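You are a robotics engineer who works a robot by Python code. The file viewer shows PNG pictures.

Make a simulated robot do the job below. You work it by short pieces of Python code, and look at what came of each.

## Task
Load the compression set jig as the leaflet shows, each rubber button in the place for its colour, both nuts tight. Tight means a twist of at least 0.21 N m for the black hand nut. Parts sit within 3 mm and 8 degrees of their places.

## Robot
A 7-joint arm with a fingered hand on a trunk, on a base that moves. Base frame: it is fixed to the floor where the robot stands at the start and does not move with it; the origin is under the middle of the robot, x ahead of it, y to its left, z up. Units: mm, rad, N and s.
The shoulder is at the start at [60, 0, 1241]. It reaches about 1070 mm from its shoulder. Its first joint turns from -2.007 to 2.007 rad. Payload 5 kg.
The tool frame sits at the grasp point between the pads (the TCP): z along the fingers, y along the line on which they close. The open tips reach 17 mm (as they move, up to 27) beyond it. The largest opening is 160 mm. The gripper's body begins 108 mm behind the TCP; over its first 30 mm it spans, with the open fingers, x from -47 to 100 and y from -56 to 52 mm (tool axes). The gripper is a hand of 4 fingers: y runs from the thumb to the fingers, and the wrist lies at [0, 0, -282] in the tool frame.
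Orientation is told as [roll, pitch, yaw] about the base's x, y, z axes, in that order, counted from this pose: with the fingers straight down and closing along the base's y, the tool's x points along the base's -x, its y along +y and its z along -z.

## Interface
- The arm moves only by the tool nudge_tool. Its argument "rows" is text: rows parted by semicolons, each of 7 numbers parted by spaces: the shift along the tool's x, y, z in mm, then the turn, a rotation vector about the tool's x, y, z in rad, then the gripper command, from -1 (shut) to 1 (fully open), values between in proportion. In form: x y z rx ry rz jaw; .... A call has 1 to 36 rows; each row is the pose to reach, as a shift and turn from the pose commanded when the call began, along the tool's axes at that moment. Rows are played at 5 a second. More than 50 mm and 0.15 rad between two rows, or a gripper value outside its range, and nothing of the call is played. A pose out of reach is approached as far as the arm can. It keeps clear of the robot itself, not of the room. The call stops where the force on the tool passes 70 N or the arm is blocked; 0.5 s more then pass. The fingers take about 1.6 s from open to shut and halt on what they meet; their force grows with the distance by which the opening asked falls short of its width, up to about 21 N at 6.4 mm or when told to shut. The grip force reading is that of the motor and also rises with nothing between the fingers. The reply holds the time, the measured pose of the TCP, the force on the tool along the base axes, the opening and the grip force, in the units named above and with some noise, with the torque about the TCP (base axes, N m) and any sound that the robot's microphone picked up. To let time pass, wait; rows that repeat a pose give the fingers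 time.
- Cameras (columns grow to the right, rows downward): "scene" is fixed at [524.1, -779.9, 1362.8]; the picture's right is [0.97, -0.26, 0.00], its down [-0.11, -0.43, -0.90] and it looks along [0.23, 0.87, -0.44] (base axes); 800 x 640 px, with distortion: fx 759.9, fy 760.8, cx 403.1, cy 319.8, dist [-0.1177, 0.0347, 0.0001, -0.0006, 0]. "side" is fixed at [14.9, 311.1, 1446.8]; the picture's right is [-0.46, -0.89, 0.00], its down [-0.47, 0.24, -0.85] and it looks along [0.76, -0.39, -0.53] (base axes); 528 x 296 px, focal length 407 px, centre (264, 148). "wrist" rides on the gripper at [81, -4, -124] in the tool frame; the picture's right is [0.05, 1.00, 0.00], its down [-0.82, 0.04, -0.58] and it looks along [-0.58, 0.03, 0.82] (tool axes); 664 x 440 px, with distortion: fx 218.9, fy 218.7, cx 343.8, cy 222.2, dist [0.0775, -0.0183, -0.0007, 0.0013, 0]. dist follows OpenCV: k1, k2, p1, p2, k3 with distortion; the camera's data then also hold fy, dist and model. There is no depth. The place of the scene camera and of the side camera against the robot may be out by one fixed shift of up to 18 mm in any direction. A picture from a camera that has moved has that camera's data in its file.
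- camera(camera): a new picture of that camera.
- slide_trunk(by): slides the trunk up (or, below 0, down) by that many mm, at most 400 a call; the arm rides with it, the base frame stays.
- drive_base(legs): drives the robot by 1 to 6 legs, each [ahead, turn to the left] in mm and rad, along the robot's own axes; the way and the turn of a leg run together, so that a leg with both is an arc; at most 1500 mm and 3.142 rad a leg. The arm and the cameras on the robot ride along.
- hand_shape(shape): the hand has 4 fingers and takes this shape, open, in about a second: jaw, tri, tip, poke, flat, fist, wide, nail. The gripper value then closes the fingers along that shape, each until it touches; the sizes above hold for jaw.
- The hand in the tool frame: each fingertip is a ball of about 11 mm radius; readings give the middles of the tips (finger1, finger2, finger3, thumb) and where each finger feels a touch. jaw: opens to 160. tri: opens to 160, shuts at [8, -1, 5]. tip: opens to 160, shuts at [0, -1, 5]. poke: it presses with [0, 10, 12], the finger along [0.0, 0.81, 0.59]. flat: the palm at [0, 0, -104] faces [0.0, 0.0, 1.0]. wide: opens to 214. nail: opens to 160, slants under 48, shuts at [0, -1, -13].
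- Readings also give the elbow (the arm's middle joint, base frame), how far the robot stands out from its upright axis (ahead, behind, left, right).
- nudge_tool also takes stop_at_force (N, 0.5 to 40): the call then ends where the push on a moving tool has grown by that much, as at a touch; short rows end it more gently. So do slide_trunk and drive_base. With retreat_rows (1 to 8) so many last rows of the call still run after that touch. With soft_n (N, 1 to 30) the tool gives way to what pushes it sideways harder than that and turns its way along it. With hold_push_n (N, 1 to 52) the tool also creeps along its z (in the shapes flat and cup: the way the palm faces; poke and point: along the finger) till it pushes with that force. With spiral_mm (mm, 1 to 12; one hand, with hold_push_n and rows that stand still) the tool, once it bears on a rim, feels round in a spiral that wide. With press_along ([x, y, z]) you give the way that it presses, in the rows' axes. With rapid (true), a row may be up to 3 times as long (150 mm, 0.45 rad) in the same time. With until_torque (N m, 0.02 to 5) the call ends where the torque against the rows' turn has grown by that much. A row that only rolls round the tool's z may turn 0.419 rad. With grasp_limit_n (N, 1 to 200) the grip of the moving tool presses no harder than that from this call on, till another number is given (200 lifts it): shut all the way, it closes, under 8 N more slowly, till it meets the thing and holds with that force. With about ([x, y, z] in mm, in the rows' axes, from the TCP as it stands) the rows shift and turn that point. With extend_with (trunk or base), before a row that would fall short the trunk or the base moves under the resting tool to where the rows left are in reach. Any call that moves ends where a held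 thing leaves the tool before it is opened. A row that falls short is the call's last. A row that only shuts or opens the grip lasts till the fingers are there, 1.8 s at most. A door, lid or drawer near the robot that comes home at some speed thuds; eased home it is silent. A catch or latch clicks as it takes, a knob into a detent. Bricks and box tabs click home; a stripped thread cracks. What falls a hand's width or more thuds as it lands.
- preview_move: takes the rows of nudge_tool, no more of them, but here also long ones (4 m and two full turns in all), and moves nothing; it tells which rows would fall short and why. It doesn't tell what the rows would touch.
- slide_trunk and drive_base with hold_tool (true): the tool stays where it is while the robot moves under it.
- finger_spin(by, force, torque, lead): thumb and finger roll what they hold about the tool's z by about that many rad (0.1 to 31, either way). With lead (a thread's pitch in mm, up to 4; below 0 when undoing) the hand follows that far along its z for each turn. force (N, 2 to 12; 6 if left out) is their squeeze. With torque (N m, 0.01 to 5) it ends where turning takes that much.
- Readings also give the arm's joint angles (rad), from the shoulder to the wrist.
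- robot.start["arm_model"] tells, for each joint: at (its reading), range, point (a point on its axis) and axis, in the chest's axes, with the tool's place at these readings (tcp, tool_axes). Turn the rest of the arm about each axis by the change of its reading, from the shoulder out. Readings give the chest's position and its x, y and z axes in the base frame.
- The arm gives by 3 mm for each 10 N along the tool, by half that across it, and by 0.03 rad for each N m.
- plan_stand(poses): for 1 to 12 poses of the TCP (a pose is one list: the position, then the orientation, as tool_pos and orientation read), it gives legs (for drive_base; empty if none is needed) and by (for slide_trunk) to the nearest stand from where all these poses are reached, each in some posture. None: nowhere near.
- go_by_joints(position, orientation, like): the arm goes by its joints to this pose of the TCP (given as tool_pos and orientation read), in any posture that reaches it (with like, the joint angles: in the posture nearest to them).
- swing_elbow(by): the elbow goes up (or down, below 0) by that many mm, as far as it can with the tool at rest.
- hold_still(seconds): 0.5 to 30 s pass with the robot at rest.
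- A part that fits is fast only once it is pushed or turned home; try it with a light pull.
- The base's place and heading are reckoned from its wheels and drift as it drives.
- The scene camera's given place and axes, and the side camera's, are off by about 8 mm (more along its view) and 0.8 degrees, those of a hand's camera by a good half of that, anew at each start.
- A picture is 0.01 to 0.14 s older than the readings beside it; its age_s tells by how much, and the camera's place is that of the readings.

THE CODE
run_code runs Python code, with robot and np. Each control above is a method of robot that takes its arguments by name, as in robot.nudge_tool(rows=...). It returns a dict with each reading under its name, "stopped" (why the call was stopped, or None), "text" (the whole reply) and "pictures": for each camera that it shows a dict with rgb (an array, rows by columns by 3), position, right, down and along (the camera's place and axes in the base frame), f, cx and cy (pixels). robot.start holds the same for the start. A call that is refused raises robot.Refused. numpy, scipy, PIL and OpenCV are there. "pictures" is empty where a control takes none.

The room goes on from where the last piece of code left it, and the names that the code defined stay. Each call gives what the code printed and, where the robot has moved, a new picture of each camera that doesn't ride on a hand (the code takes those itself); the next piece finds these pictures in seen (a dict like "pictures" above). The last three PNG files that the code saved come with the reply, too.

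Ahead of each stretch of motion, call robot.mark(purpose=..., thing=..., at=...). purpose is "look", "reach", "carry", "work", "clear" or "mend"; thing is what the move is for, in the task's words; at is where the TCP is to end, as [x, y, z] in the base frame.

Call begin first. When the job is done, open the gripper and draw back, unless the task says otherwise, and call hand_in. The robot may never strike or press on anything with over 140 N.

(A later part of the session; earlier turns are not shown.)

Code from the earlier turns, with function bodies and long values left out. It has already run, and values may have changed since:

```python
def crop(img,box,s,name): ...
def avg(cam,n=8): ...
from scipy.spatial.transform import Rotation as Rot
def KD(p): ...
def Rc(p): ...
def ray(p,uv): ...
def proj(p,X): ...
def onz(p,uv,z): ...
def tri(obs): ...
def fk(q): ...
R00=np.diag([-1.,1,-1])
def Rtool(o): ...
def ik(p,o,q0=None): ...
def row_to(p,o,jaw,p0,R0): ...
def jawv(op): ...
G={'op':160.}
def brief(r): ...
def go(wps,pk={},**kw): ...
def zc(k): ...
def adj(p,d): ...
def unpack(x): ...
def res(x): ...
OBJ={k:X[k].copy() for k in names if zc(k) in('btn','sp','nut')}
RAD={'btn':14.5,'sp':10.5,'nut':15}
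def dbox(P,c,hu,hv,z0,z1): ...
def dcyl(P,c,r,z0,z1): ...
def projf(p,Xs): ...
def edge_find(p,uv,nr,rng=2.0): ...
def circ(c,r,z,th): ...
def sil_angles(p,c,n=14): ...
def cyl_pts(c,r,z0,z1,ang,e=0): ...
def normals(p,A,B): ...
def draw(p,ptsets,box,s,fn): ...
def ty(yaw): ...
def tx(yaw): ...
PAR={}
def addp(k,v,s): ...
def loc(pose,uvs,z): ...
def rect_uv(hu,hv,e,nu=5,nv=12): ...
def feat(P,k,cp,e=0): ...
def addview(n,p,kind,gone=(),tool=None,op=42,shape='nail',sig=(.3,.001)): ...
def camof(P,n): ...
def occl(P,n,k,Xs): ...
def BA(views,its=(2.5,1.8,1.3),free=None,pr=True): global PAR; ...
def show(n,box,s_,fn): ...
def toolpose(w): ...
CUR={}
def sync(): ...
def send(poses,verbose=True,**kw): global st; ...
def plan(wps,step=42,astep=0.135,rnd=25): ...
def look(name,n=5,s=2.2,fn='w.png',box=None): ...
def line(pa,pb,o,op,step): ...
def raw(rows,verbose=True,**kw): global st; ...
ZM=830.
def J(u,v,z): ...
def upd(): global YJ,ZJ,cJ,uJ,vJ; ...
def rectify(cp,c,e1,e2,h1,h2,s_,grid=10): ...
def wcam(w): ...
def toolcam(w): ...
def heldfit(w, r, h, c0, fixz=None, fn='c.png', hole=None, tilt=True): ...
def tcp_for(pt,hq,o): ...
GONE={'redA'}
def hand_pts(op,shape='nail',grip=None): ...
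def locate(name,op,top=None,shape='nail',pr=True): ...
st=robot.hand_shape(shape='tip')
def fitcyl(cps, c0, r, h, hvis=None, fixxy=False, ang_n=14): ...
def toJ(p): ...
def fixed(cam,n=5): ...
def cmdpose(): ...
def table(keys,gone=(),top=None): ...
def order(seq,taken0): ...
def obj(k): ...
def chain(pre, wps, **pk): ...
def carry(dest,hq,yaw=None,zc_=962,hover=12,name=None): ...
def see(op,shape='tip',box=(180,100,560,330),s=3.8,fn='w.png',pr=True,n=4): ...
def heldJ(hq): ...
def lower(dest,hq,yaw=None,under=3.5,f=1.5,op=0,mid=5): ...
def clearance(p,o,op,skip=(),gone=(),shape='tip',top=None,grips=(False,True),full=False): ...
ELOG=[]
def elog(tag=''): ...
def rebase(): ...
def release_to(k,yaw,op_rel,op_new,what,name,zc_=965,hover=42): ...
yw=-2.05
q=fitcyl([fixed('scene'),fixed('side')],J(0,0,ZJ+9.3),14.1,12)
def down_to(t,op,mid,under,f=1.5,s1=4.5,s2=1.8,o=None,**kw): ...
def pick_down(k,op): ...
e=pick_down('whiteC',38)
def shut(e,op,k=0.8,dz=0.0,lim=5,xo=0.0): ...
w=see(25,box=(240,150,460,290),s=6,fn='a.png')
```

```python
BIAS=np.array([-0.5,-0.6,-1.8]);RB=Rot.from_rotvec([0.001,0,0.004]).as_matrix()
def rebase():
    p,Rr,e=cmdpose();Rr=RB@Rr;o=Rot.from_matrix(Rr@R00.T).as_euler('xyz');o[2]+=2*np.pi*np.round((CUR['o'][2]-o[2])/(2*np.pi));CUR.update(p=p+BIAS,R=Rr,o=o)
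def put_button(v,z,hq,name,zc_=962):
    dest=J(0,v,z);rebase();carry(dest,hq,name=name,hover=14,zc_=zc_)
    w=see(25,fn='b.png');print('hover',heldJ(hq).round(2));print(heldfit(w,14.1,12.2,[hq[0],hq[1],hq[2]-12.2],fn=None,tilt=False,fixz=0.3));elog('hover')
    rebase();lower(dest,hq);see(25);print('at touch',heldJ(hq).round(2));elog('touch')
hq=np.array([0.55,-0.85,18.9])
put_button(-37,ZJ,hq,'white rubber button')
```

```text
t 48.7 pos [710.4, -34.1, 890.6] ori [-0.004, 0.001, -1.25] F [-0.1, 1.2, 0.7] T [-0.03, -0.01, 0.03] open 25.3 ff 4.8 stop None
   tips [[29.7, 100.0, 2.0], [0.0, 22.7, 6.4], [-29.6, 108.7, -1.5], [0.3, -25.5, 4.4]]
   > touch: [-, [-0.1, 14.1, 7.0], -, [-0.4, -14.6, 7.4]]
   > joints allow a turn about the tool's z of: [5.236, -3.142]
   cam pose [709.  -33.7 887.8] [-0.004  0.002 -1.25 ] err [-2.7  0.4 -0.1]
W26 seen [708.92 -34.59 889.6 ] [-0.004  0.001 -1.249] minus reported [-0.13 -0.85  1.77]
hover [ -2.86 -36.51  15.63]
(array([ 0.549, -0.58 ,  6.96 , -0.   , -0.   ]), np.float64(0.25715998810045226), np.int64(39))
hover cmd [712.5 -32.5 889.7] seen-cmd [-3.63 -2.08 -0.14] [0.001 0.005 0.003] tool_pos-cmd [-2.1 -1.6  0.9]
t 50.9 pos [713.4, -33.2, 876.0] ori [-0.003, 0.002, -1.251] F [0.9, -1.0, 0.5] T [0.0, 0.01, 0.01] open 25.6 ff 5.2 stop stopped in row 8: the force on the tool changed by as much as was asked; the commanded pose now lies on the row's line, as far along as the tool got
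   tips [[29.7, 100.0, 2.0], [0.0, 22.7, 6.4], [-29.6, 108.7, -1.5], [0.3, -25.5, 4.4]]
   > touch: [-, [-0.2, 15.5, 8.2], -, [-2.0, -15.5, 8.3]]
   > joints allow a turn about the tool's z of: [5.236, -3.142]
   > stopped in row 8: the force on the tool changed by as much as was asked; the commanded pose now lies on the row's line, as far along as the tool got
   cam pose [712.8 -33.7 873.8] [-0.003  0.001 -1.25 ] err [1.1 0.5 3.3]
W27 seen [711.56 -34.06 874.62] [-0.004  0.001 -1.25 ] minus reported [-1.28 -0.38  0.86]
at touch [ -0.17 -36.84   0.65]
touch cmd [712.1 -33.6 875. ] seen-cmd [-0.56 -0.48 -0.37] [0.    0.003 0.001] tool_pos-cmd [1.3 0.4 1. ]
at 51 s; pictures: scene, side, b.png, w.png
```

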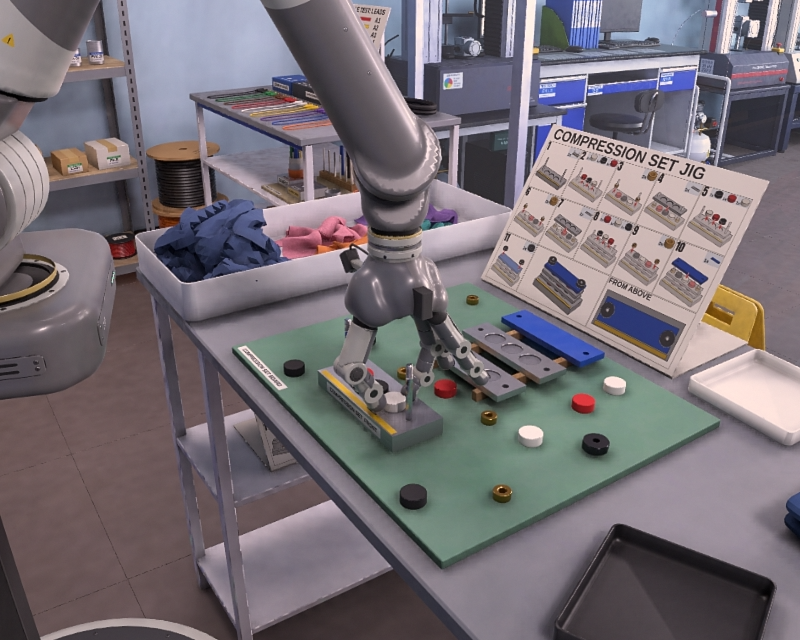

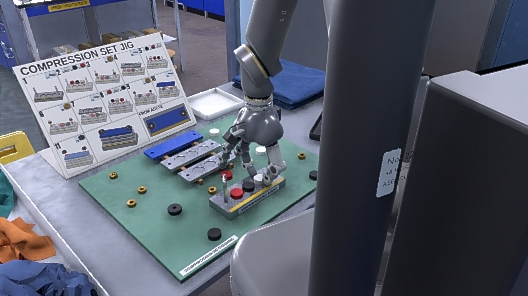

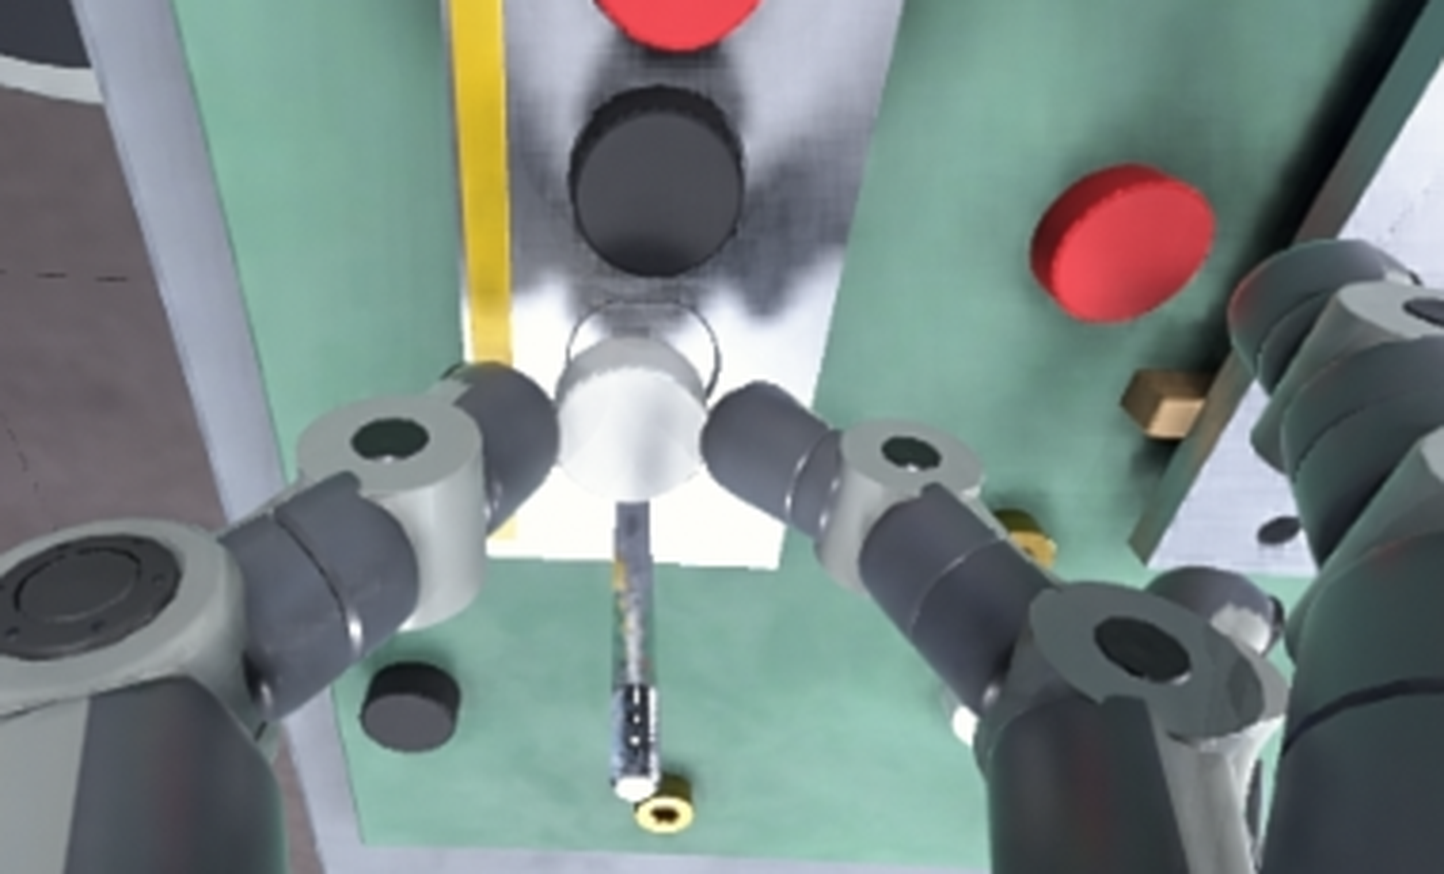

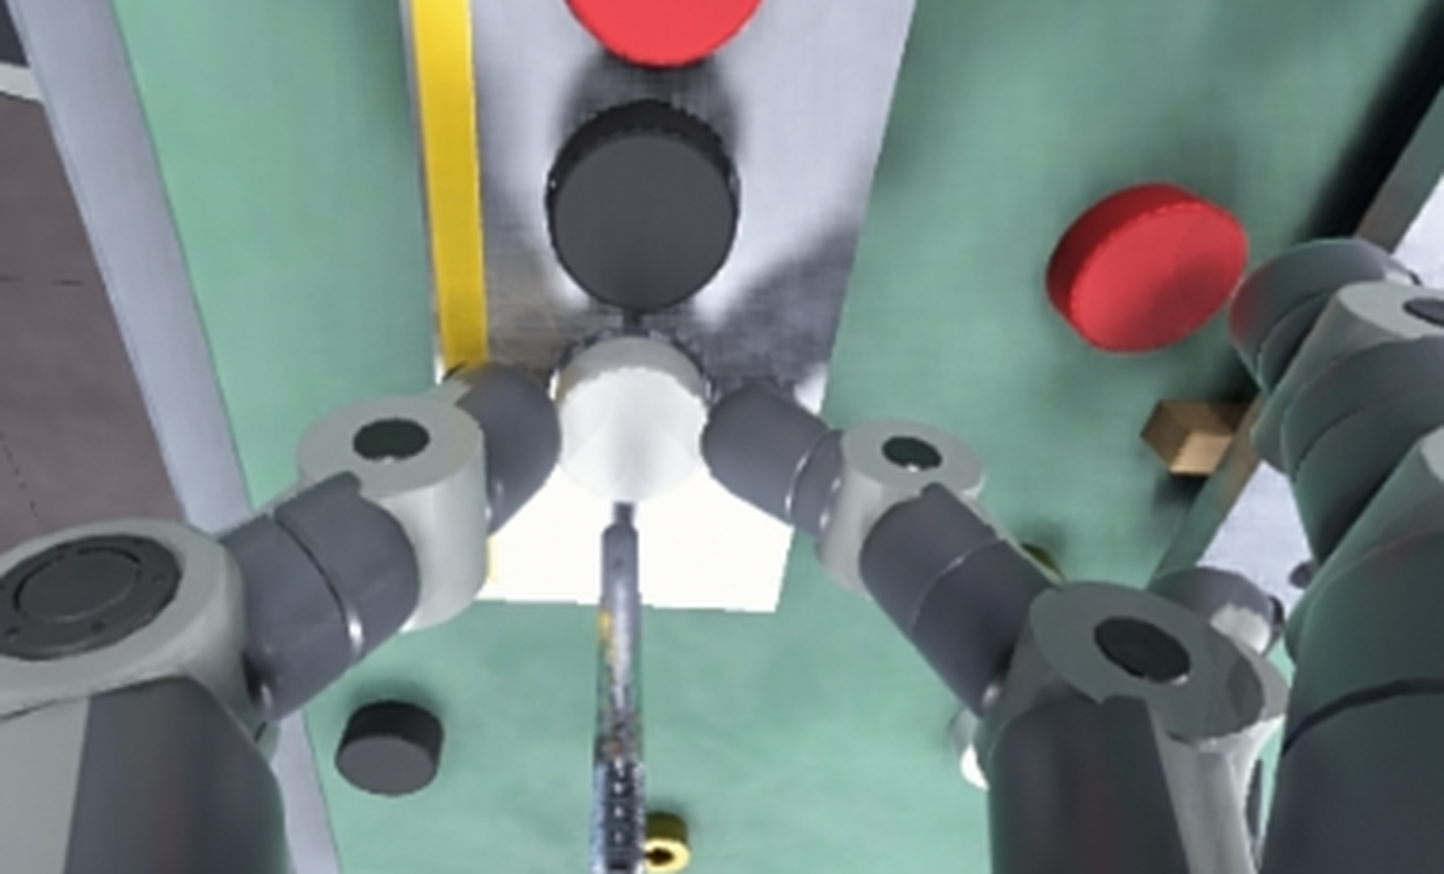

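```python
BIAS=np.array([-0.6,-0.6,-1.3]);RB=Rot.from_rotvec([0.001,0,0.003]).as_matrix()
def release_to(k,yaw,op_rel,op_new,what,name,zc_=965,hover=40,first=(6,22),cur_open=False):
    t=obj(k)+1.0*ty(yaw)+[0,0,hover]
    robot.mark(purpose='clear',thing=what,at=np.r_[CUR['p'][:2],zc_].round(1).tolist())
    if not cur_open: raw('0 0 0 0 0 0 %.4f'%jawv(op_rel),verbose=False)
    robot.mark(purpose='reach',thing=name,at=(t-[0,0,hover-19]).round(1).tolist())
    rebase();p=CUR['p'].copy();o=CUR['o'].copy()
    dirv=np.r_[(t-p)[:2],0];L=np.linalg.norm(dirv);dirv/=L
    pre=[(p+[0,0,z],o,op_rel) for z in first]
    a=np.r_[p[:2],zc_];b=np.r_[(t-dirv*min(40,L/4))[:2],zc_-5]
    rows=chain(pre,[(a,o,op_new),(b,yaw,op_new),(t+[0,0,22],yaw,op_new),(t,yaw,op_new)],rnd=28)
    rows=rows[:len(pre)]+[(p_,o_,op_rel if p_[2]<zc_-20 and i<3 else op_new) for i,(p_,o_,_) in enumerate(rows[len(pre):])]
    return send(rows)
def pick_down(k,op,yaw,shape='tip'):
    rebase();t=obj(k)-Rtool([0,0,yaw])@[0,-1.0,18.8 if shape=='tip' else -0.3]
    down_to(t,op,6,4,o=np.array([0,0,yaw]));w=see(op,shape=shape,box=(240,150,460,290),s=6,fn='a.png');e=CUR['R'].T@(obj(k)-CUR['p']);print('part in tool frame',e.round(2));elog('touch');return e
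yw=-0.95
release_to('sp1',yw,35,31,'white rubber button','brass spacer')
q=fitcyl([fixed('scene'),fixed('side')],J(0,-37,ZJ+9.3),14.1,12);print('white in jig frame',toJ(q))
e=pick_down('sp1',31,yw)
```

```text
t 55.4 pos [794.8, 255.3, 869.4] ori [-0.003, -0.003, -0.958] F [-0.1, 0.3, -1.0] T [0.0, 0.03, -0.01] open 31.1 ff 0.0 stop None
   tips [[29.5, 123.7, -14.9], [0.2, 25.8, 5.7], [-29.1, 125.6, -14.7], [-0.4, -28.0, 4.0]]
   > joints allow a turn about the tool's z of: [4.712, -3.142]
   cam pose [793.3 254.7 868. ] [-0.004 -0.003 -0.958] err [ 1. -1. -2.]
white in jig frame [  0.156 -37.372   9.234]
t 57.8 pos [792.9, 257.2, 850.7] ori [-0.001, -0.003, -0.958] F [-0.2, -0.7, 1.1] T [0.03, -0.07, -0.01] open 31.3 ff 0.0 stop stopped in row 9: the force on the tool changed by as much as was asked; the commanded pose now lies on the row's line, as far along as the tool got
   tips [[29.5, 123.7, -14.9], [0.2, 25.8, 5.7], [-29.1, 125.6, -14.7], [-0.4, -28.0, 4.0]]
   > touch: [-, [0.8, 23.8, 18.9], -, -]
   > joints allow a turn about the tool's z of: [4.712, -3.142]
   > stopped in row 9: the force on the tool changed by as much as was asked; the commanded pose now lies on the row's line, as far along as the tool got
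   cam pose [793.  256.9 849. ] [-0.001 -0.004 -0.959] err [0.6 1.2 4.2]
W28 seen [792.62 256.87 849.35] [-0.    -0.003 -0.957] minus reported [-0.39 -0.05  0.36]
part in tool frame [-0.8  -1.87 19.35]
touch cmd [793.  256.2 850.9] seen-cmd [-0.42  0.68 -1.55] [-0.001 -0.001 -0.004] tool_pos-cmd [-0.1  1.  -0.2]
at 58 s; pictures: scene, side, a.png
```

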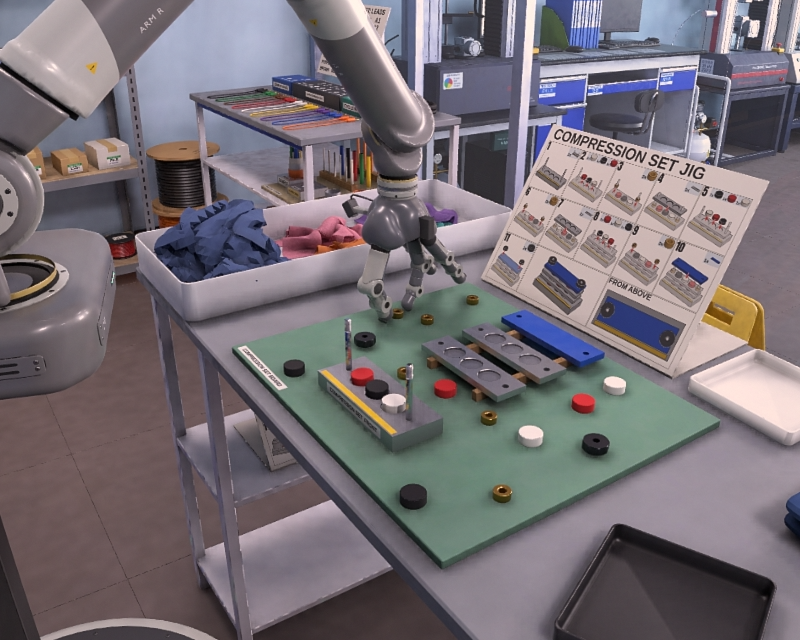

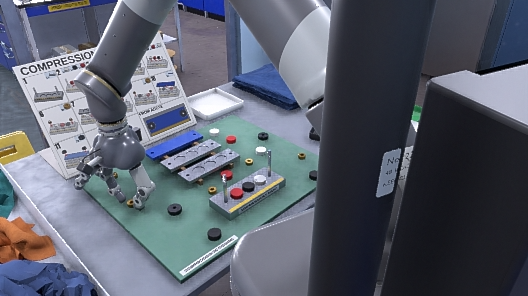

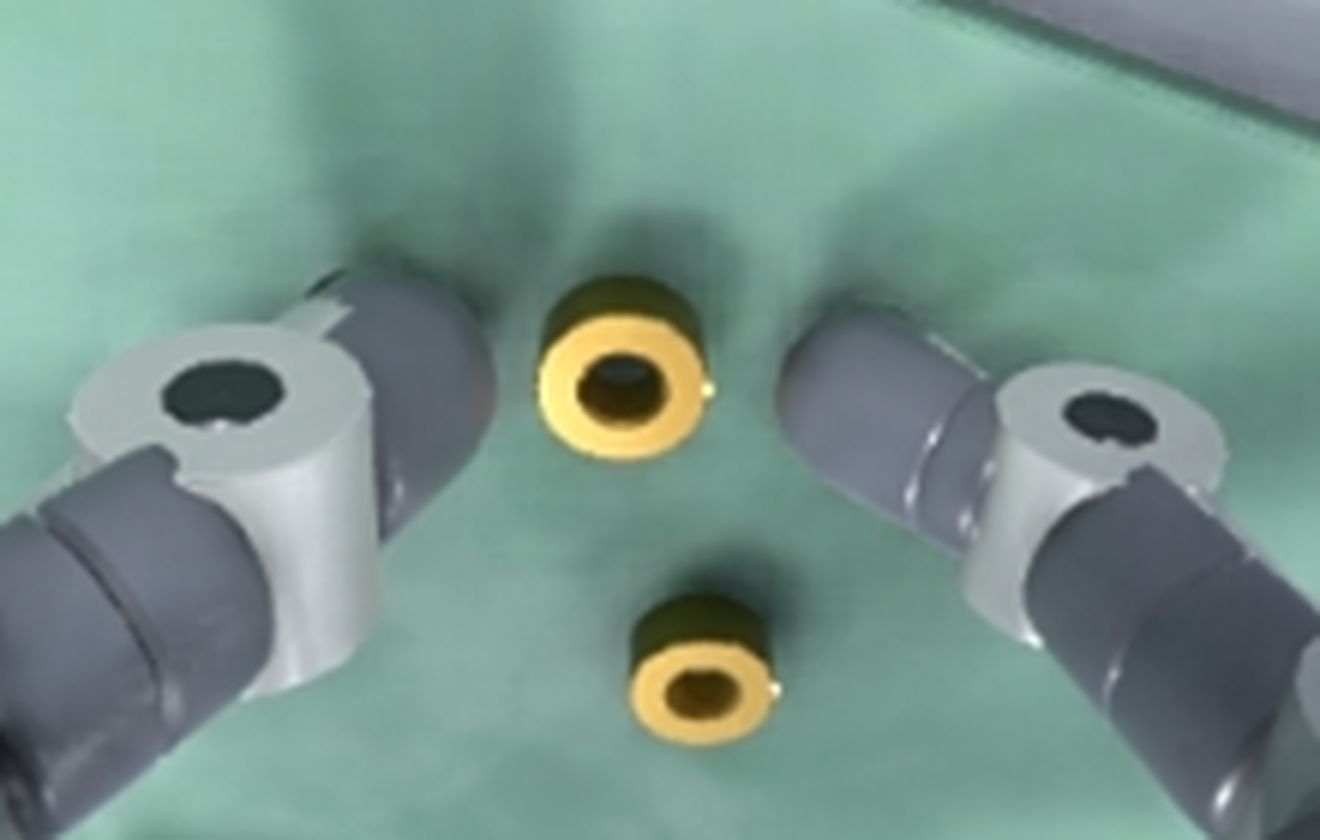

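```python
raw('0 0 0 0 0 0 -1',grasp_limit_n=5,hold_push_n=2)
w=see(17,box=(270,170,420,270),s=8,fn='a.png');print('part',CUR['R'].T@(obj('sp1')-CUR['p']));print(heldfit(w,9.7,9.6,[-0.8,-1,9.4],fn=None,hole=5.2,fixz=0.5))
GONE.add('sp1')
robot.mark(purpose='carry',thing='brass spacer',at=(J(0,70,ZJ)+[0,0,19]).round(1).tolist())
rebase();p=CUR['p'].copy();send([(p+[0,0,z],CUR['o'],0) for z in(4,12,22)])
w=see(17,box=(270,170,420,270),s=8,fn='b.png');print(heldfit(w,9.7,9.6,[-0.8,-1,9.4],hole=5.2,fixz=0.5))
```

```text
t 59.2 pos [792.6, 256.9, 850.8] ori [0.0, -0.001, -0.952] F [-0.2, 0.5, 2.5] T [0.01, 0.01, 0.01] open 13.7 ff 4.7 stop None
   tips [[30.8, 117.0, -7.1], [0.1, 16.4, 6.2], [-30.2, 116.2, -7.1], [0.4, -20.6, 4.0]]
   > touch: [-, [-1.0, 8.7, 10.7], -, [-0.5, -10.4, 9.1]]
   > joints allow a turn about the tool's z of: [4.712, -3.142]
   cam pose [793.2 257.4 849.2] [-0.001 -0.001 -0.953]
W29 seen [792.39 256.69 849.51] [ 0.    -0.002 -0.951] minus reported [-0.84 -0.73  0.28]
part [-0.78  -1.593 19.511]
(array([-0.871, -1.052,  9.273,  0.013, -0.006]), np.float64(0.1500594510207761), np.int64(58))
t 60.4 pos [793.9, 257.6, 862.9] ori [-0.002, -0.001, -0.953] F [-1.1, -0.2, -0.2] T [0.01, 0.01, 0.03] open 3.6 ff 0.1 stop stopped in row 3: the held thing left the tool; the commanded pose is now the measured one
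   tips [[29.8, 123.0, -14.4], [0.4, 10.7, 6.0], [-30.3, 123.1, -12.9], [0.0, -16.0, 4.3]]
   > joints allow a turn about the tool's z of: [4.712, -3.142]
   > stopped in row 3: the held thing left the tool; the commanded pose is now the measured one
   cam pose [792.8 258.2 862.1] [-0.001 -0.003 -0.952] err [ 0.   2.2 -9.5]
W30 seen [792.64 256.65 861.59] [-0.001 -0.002 -0.952] minus reported [-0.19 -1.52 -0.5 ]
(array([ 0.952, -0.21 ,  9.475,  0.151, -0.068]), np.float64(0.2555553671967795), np.int64(23))
at 60 s; pictures: scene, side, a.png, b.png, c.png
```

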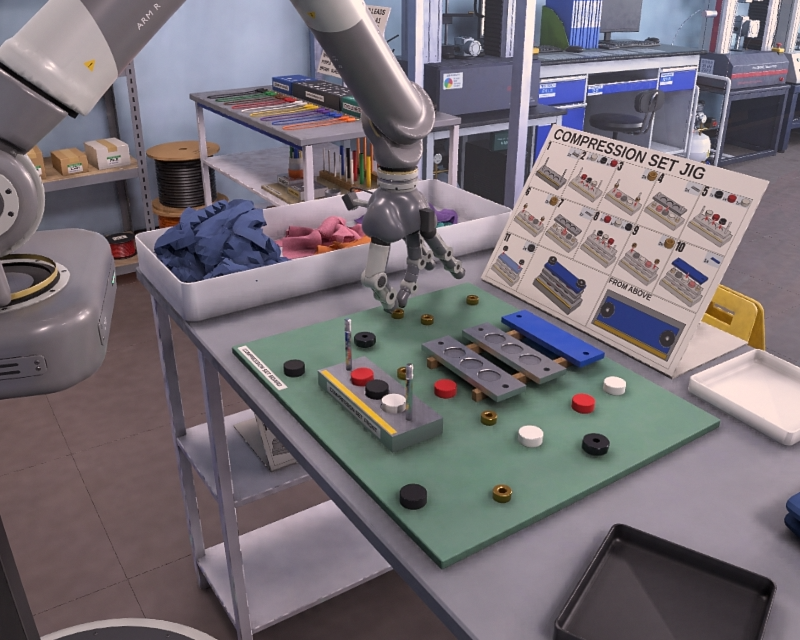

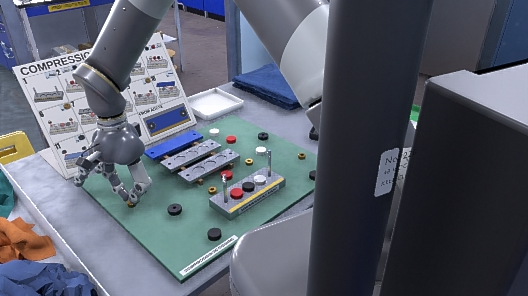

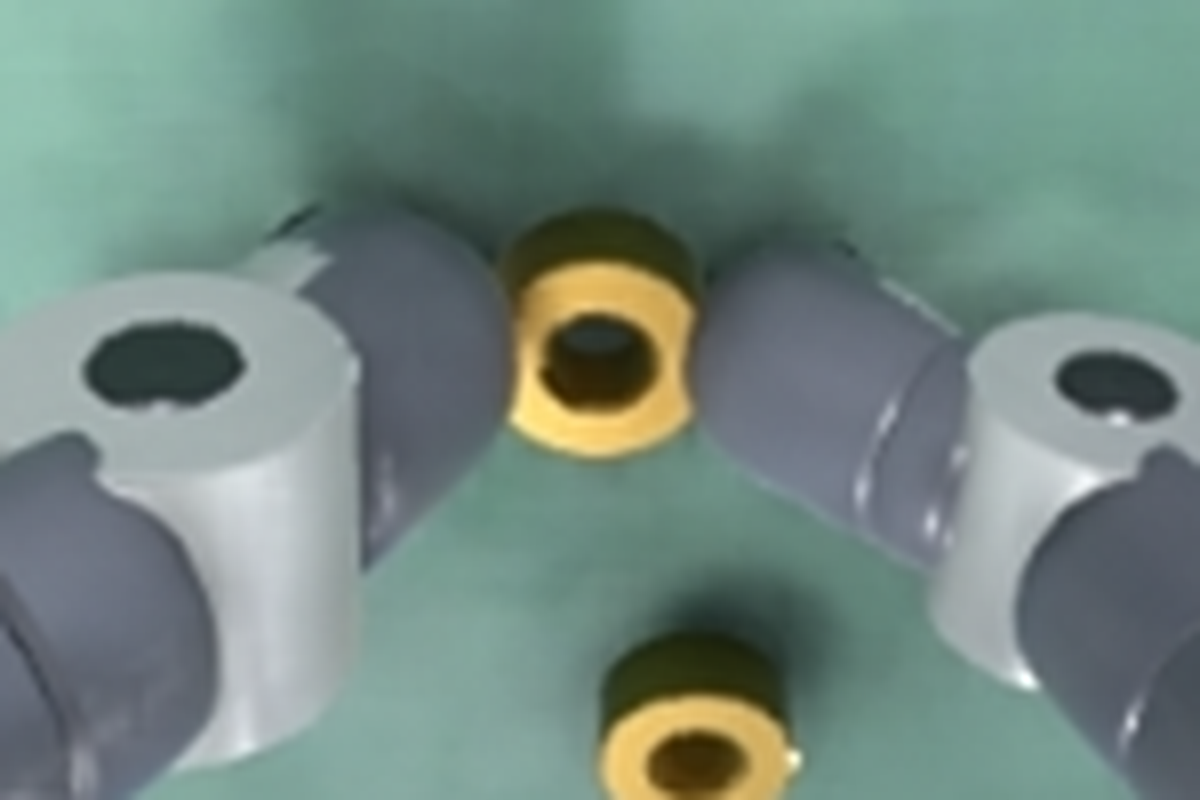

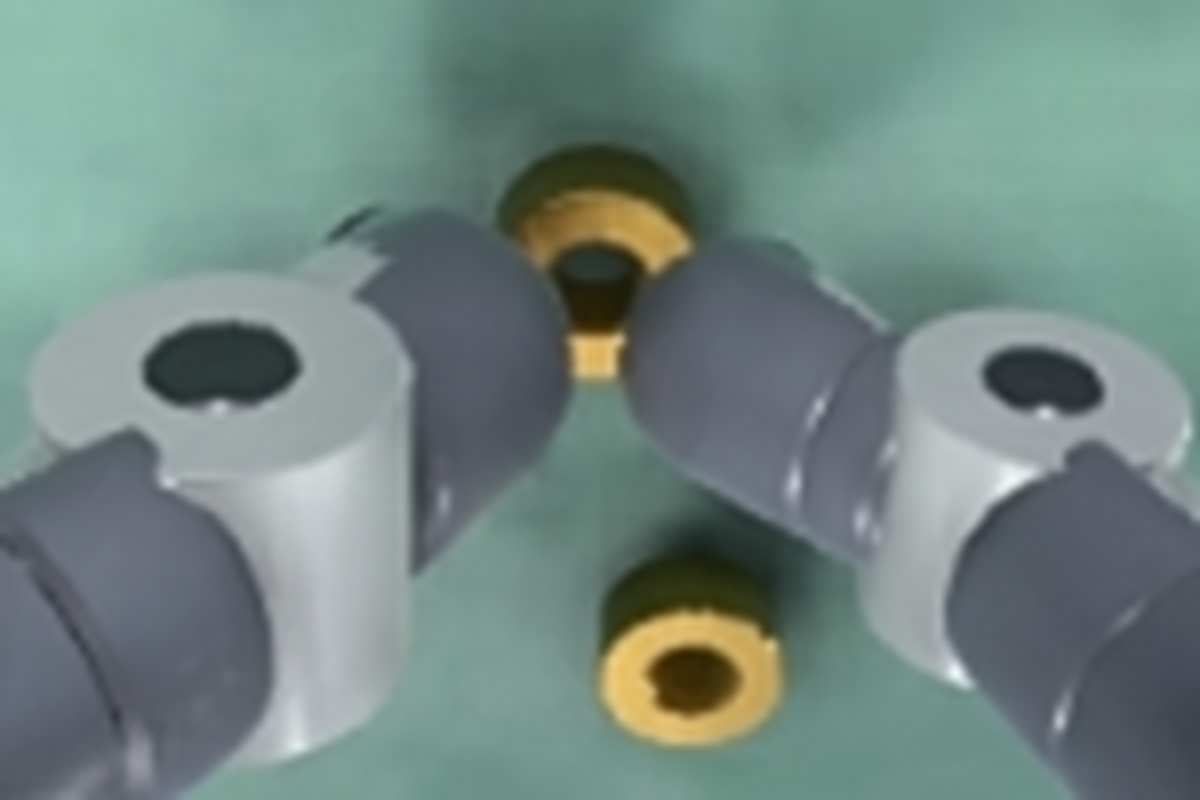

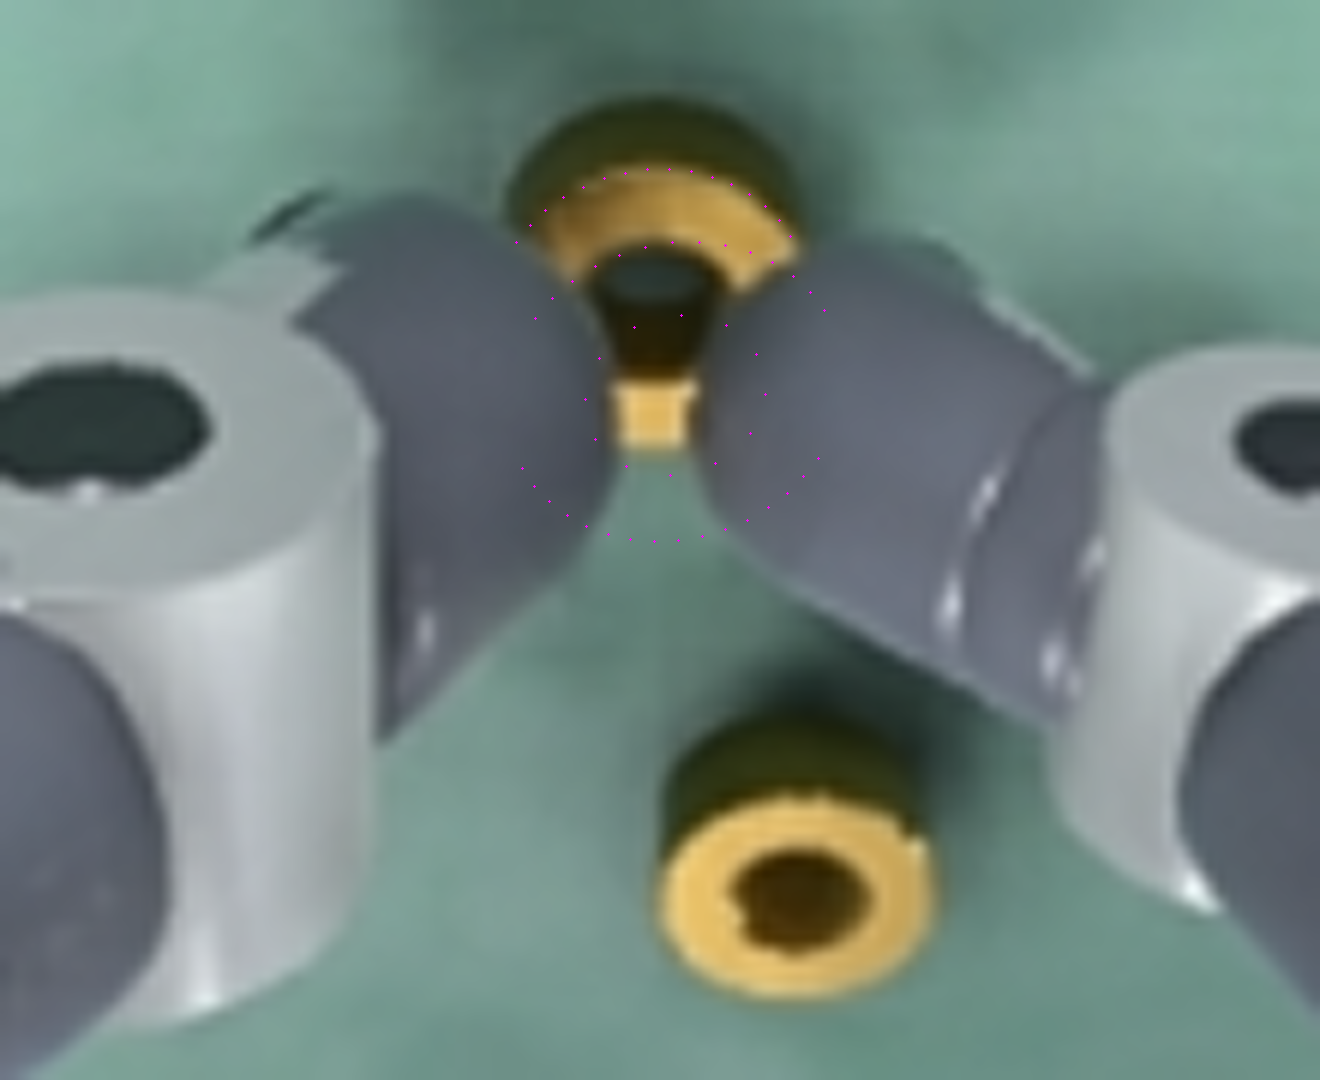

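```python
GONE.discard('sp1')
def table(keys,gone=(),top=None,shape='tip'):
    ys=np.arange(-4.4,1.21,0.15)
    for k in keys:
        c=OBJ[k];op=2*RAD[zc(k)]+9
        print('%7s'%k,''.join('%4d'%min(clearance(np.r_[c[:2],ZM+(18.5 if shape=='tip' else 0)],y,op,skip=(k,),gone=gone,top=top,shape=shape)[0],99) for y in ys))
    print('       ',''.join('%4.1f'%abs(y) for y in ys))
table(['sp%d'%i for i in range(1,7)],shape='nail')
print(toJ(fitcyl([fixed('scene'),CUR['cam']],obj('sp1')+[0,0,9.6],9.7,9.6)),toJ(obj('sp1')))
yw=-0.7
robot.mark(purpose='mend',thing='brass spacer',at=obj('sp1').round(1).tolist())
rebase();t=obj('sp1')+1.2*ty(yw)
G['op']=30
go([(t+[0,0,52],yw,30)])
st=robot.hand_shape(shape='nail');brief(st);G['op']=160;sync()
```

```text
sp1    0 -14 -15  -5   0 -15 -15  -4  -5  -6  -1  -4  -6   0  -4   0   0   3  -7  -3   6  -7  -6  10  24  24  26  28  23  19  14   8   3  -1  -5  -6  -5  -3
    sp2   -8   0 -12 -11  -3 -15 -21 -21 -11 -21 -21 -21 -11 -21 -21 -20 -12 -16  -9  -2 -15  -9   5  -3 -15  -8   6  21  22  18  15  10   6   2   0  -1   0   1
    sp3   -9  -6  -2 -15  -8 -12 -10 -10 -18 -21 -13 -15 -21 -16 -10 -11 -20 -27 -32 -34 -34 -31 -34 -34 -32 -27 -20 -11   0  11  22  26  26  27  29  35  35  20
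    sp4  -21 -22 -27 -27 -26 -27 -27 -27 -27 -23 -12 -15 -18 -21 -21 -21 -21 -21 -21 -21 -17 -18 -17 -17 -17 -15 -10  -8  -3 -15 -15  -1  -4 -15 -15  -2  -2 -11
    sp5  -27 -19 -14 -17 -19 -18 -17 -15  -8  -7  -6  -1 -12 -10   1 -12 -12 -10  -8  -1 -11 -21 -21 -21 -21 -21 -21 -21 -21 -18 -21 -21 -11  -6 -19 -23 -27 -27
    sp6   -4   9  22  16   2  -9 -16 -16 -16 -16 -16 -16 -16 -16 -16 -16 -10   1  10  -4  -5   6  -7 -14  -6   2 -10 -13  -2  -8  -9  -7  -5  -9  -8  -4 -13 -14
         4.4 4.2 4.1 3.9 3.8 3.6 3.5 3.3 3.2 3.0 2.9 2.7 2.6 2.4 2.3 2.1 2.0 1.8 1.7 1.5 1.4 1.2 1.1 0.9 0.8 0.6 0.5 0.3 0.2 0.0 0.1 0.3 0.4 0.6 0.7 0.9 1.0 1.2
[168.438 212.105 -13.533] [168.504 211.343 -25.081]
t 61.7 pos [792.1, 255.7, 882.9] ori [0.002, -0.004, -0.703] F [1.1, -0.4, -0.1] T [-0.01, 0.01, -0.03] open 29.3 ff 0.1 stop None
   tips [[29.7, 123.9, -15.2], [0.6, 25.1, 6.0], [-30.3, 123.1, -12.9], [0.5, -27.4, 4.1]]
   > joints allow a turn about the tool's z of: [5.061, -2.967]
   cam pose [791.9 255.4 882.2] [ 0.001 -0.004 -0.705] err [-0.4 -0.6  0.2]
t 62.6 pos [792.1, 255.7, 883.0] ori [0.002, -0.004, -0.705] F [-0.6, -0.2, 0.0] T [-0.02, 0.0, 0.01] open 159.5 ff 0.0 stop None
   tips [[29.7, 123.9, -15.2], [-0.4, 89.3, 7.1], [-30.3, 123.1, -12.9], [-0.2, -89.5, 6.0]]
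at 63 s; pictures: scene, side
```

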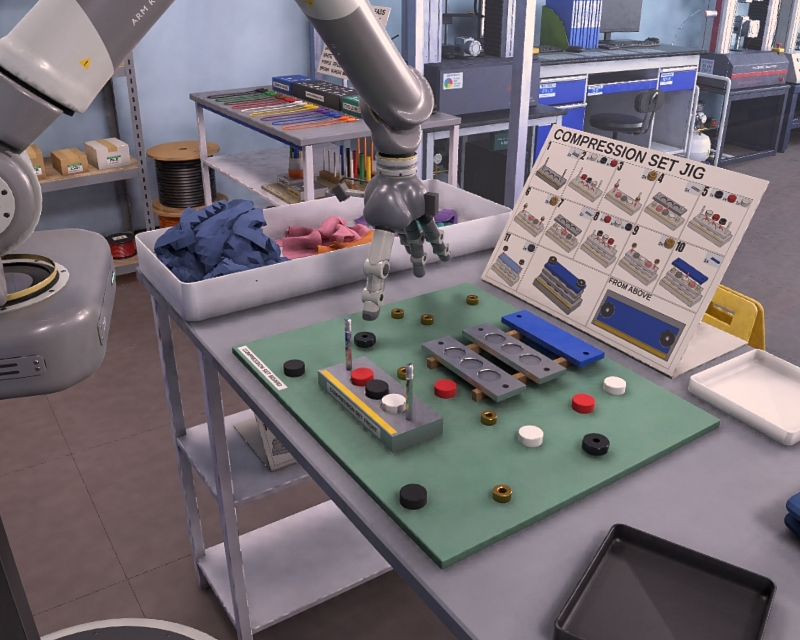

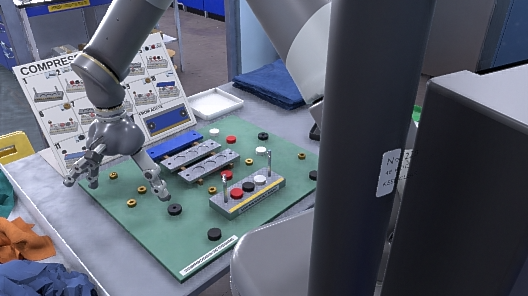

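```python
w=see(160,shape='nail',fn=None)
BA([CUR['name']],its=(2,1.3),free=['sp1'],pr=False);print(PAR['sp1'])
def pick_down(k,op,yaw,shape='tip',pre=False):
    rebase();t=obj(k)-Rtool([0,0,yaw])@[-0.5,-1.2,18.8 if shape=='tip' else -0.3];o=np.array([0,0,yaw])
    rows=([(CUR['p'],CUR['o'],op)] if pre else [])+line(CUR['p'],t+[0,0,6],o,op,4.8)+line(t+[0,0,6],t-[0,0,4],o,op,1.8)
    send(rows,stop_at_force=1.5)
    w=see(op,shape=shape,box=(240,150,460,290),s=6,fn='a.png');e=CUR['R'].T@(obj(k)-CUR['p']);print('part in tool frame',e.round(2));elog('touch');return e
e=pick_down('sp1',30,yw,'nail',pre=True)
```

```text
W31 seen [791.61 255.7  882.17] [ 0.003 -0.004 -0.704] minus reported [-0.32  0.3  -0.11]
[792.201 254.865]
t 68.5 pos [792.4, 256.0, 830.8] ori [0.002, -0.004, -0.705] F [0.5, -0.5, 0.3] T [-0.04, 0.03, 0.0] open 30.7 ff 0.0 stop stopped in row 16: the force on the tool changed by as much as was asked; the commanded pose now lies on the row's line, as far along as the tool got
   tips [[30.2, 124.3, -14.9], [0.7, 26.3, -10.8], [-30.6, 122.0, -12.8], [0.3, -28.8, -14.0]]
   > touch: [-, -, -, [0.4, -27.9, -1.5]]
   > joints allow a turn about the tool's z of: [4.887, -2.967]
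   > stopped in row 16: the force on the tool changed by as much as was asked; the commanded pose now lies on the row's line, as far along as the tool got
   cam pose [792.2 257.5 830. ] [ 0.001 -0.003 -0.705] err [-0.4  1.4  4.3]
W32 seen [791.77 256.21 829.62] [ 0.001 -0.004 -0.705] minus reported [-0.46 -1.31 -0.41]
part in tool frame [-1.2  -0.75 -0.38]
touch cmd [793.7 256.5 831.2] seen-cmd [-1.9  -0.34 -1.63] [-0.    -0.003 -0.002] tool_pos-cmd [-1.3 -0.5 -0.4]
at 69 s; pictures: scene, side, a.png
```

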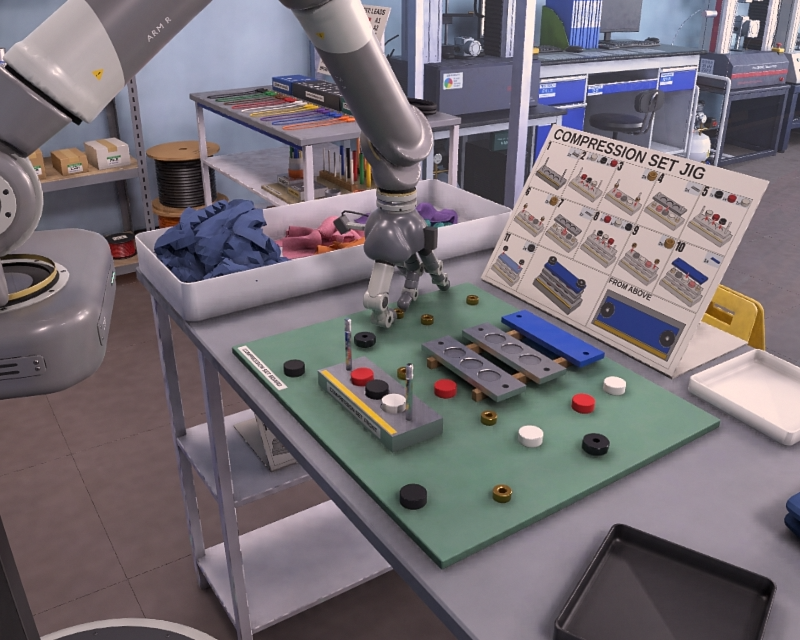

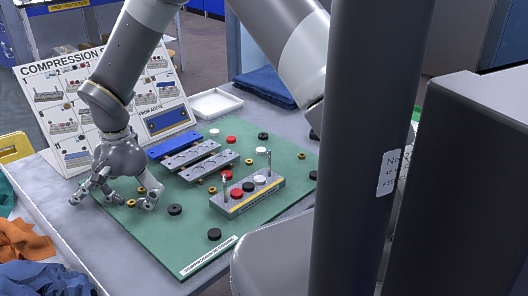

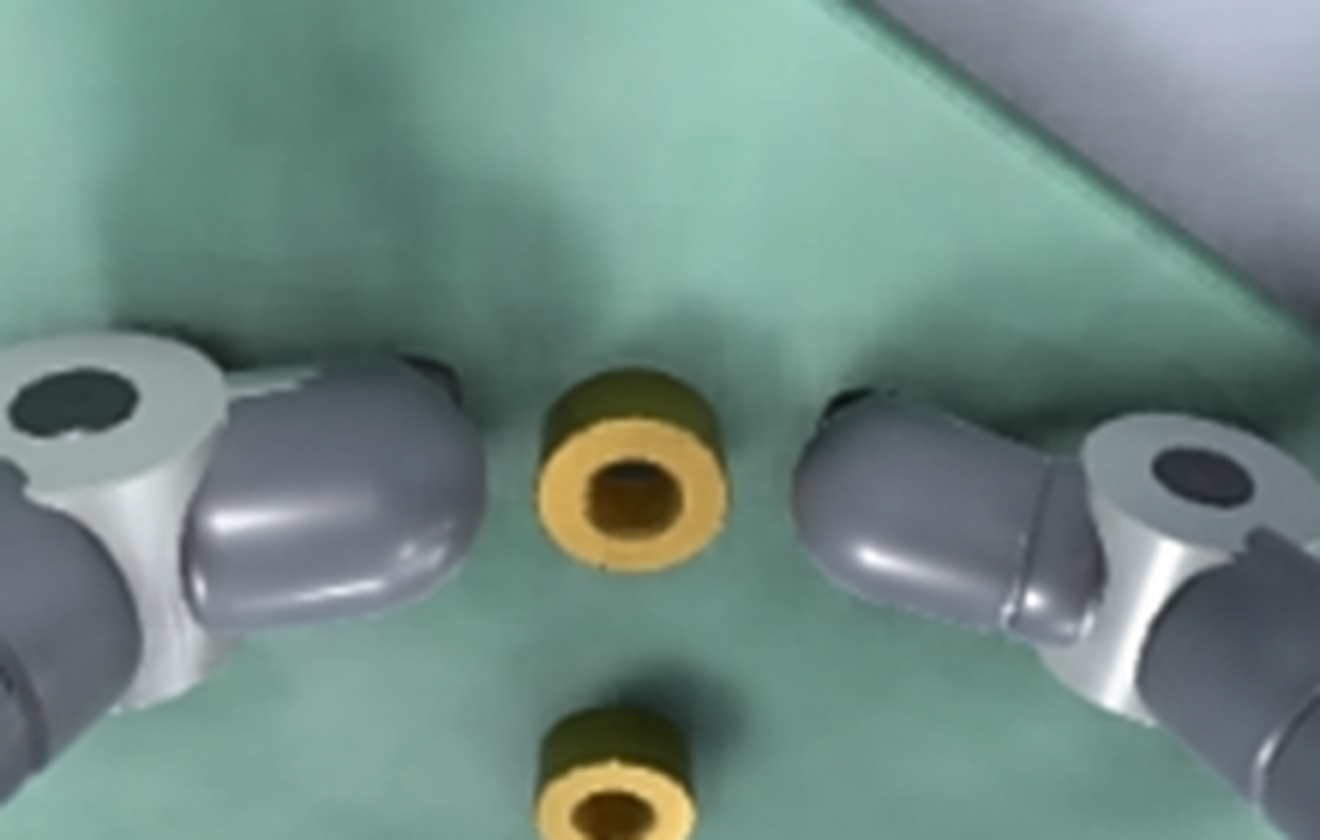

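```python
raw('0 0 0 0 0 0 -1',grasp_limit_n=5,hold_push_n=3)
w=see(17,shape='nail',box=(270,180,420,280),s=8,fn='a.png');print('part',CUR['R'].T@(obj('sp1')-CUR['p']));print(heldfit(w,9.7,9.6,[-1,-1,-10],fn=None,hole=5.2,fixz=0.5))
GONE.add('sp1')
robot.mark(purpose='carry',thing='brass spacer',at=(J(0,70,ZJ)).round(1).tolist())
rebase();p=CUR['p'].copy();send([(p+[0,0,z],CUR['o'],0) for z in(6,14,22,30)])
w=see(17,shape='nail',box=(270,180,420,280),s=8,fn='b.png');print(heldfit(w,9.7,9.6,[-1,-1,-10],hole=5.2,fixz=0.5))
```

```text
t 70.2 pos [793.4, 258.1, 831.2] ori [0.014, -0.007, -0.701] F [1.5, 1.4, 3.2] T [0.23, -0.35, 0.07] open 14.1 ff 5.4 stop None
   tips [[29.8, 107.2, -0.9], [-0.4, 16.7, -11.4], [-30.0, 115.6, -6.5], [0.1, -21.8, -13.5]]
   > touch: [-, [0.5, 8.0, -10.9], [-29.8, 116.3, 2.1], [-1.2, -10.9, -9.4]]
   > joints allow a turn about the tool's z of: [4.887, -2.967]
   cam pose [794.3 257.1 830.5] [ 0.015 -0.009 -0.701]
W33 seen [793.22 257.55 830.45] [ 0.015 -0.007 -0.701] minus reported [-1.07  0.43 -0.02]
part [-0.956 -2.718  0.42 ]
(array([ -0.983,  -2.031, -10.29 ,  -0.041,   0.001]), np.float64(0.10465144444424762), np.int64(57))
t 71.4 pos [792.3, 257.1, 844.7] ori [-0.003, -0.002, -0.702] F [-0.7, 0.9, 0.6] T [0.0, 0.01, 0.02] open 6.2 ff 5.1 stop stopped in row 4: the held thing left the tool; the commanded pose is now the measured one
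   tips [[29.3, 109.8, -1.5], [-0.2, 9.4, -14.6], [-30.1, 111.4, -2.1], [0.6, -16.4, -14.6]]
   > joints allow a turn about the tool's z of: [4.887, -2.967]
   > stopped in row 4: the held thing left the tool; the commanded pose is now the measured one
   cam pose [791.6 259.2 844.5] [-0.    -0.003 -0.704] err [ -0.3   3.2 -14.5]
W34 seen [791.19 257.58 845.04] [-0.    -0.003 -0.703] minus reported [-0.41 -1.64  0.58]
(array([ 0.138,  0.431, -9.751,  0.276, -0.433]), np.float64(0.4807227926961034), np.int64(24))
at 72 s; pictures: scene, side, a.png, b.png, c.png
```

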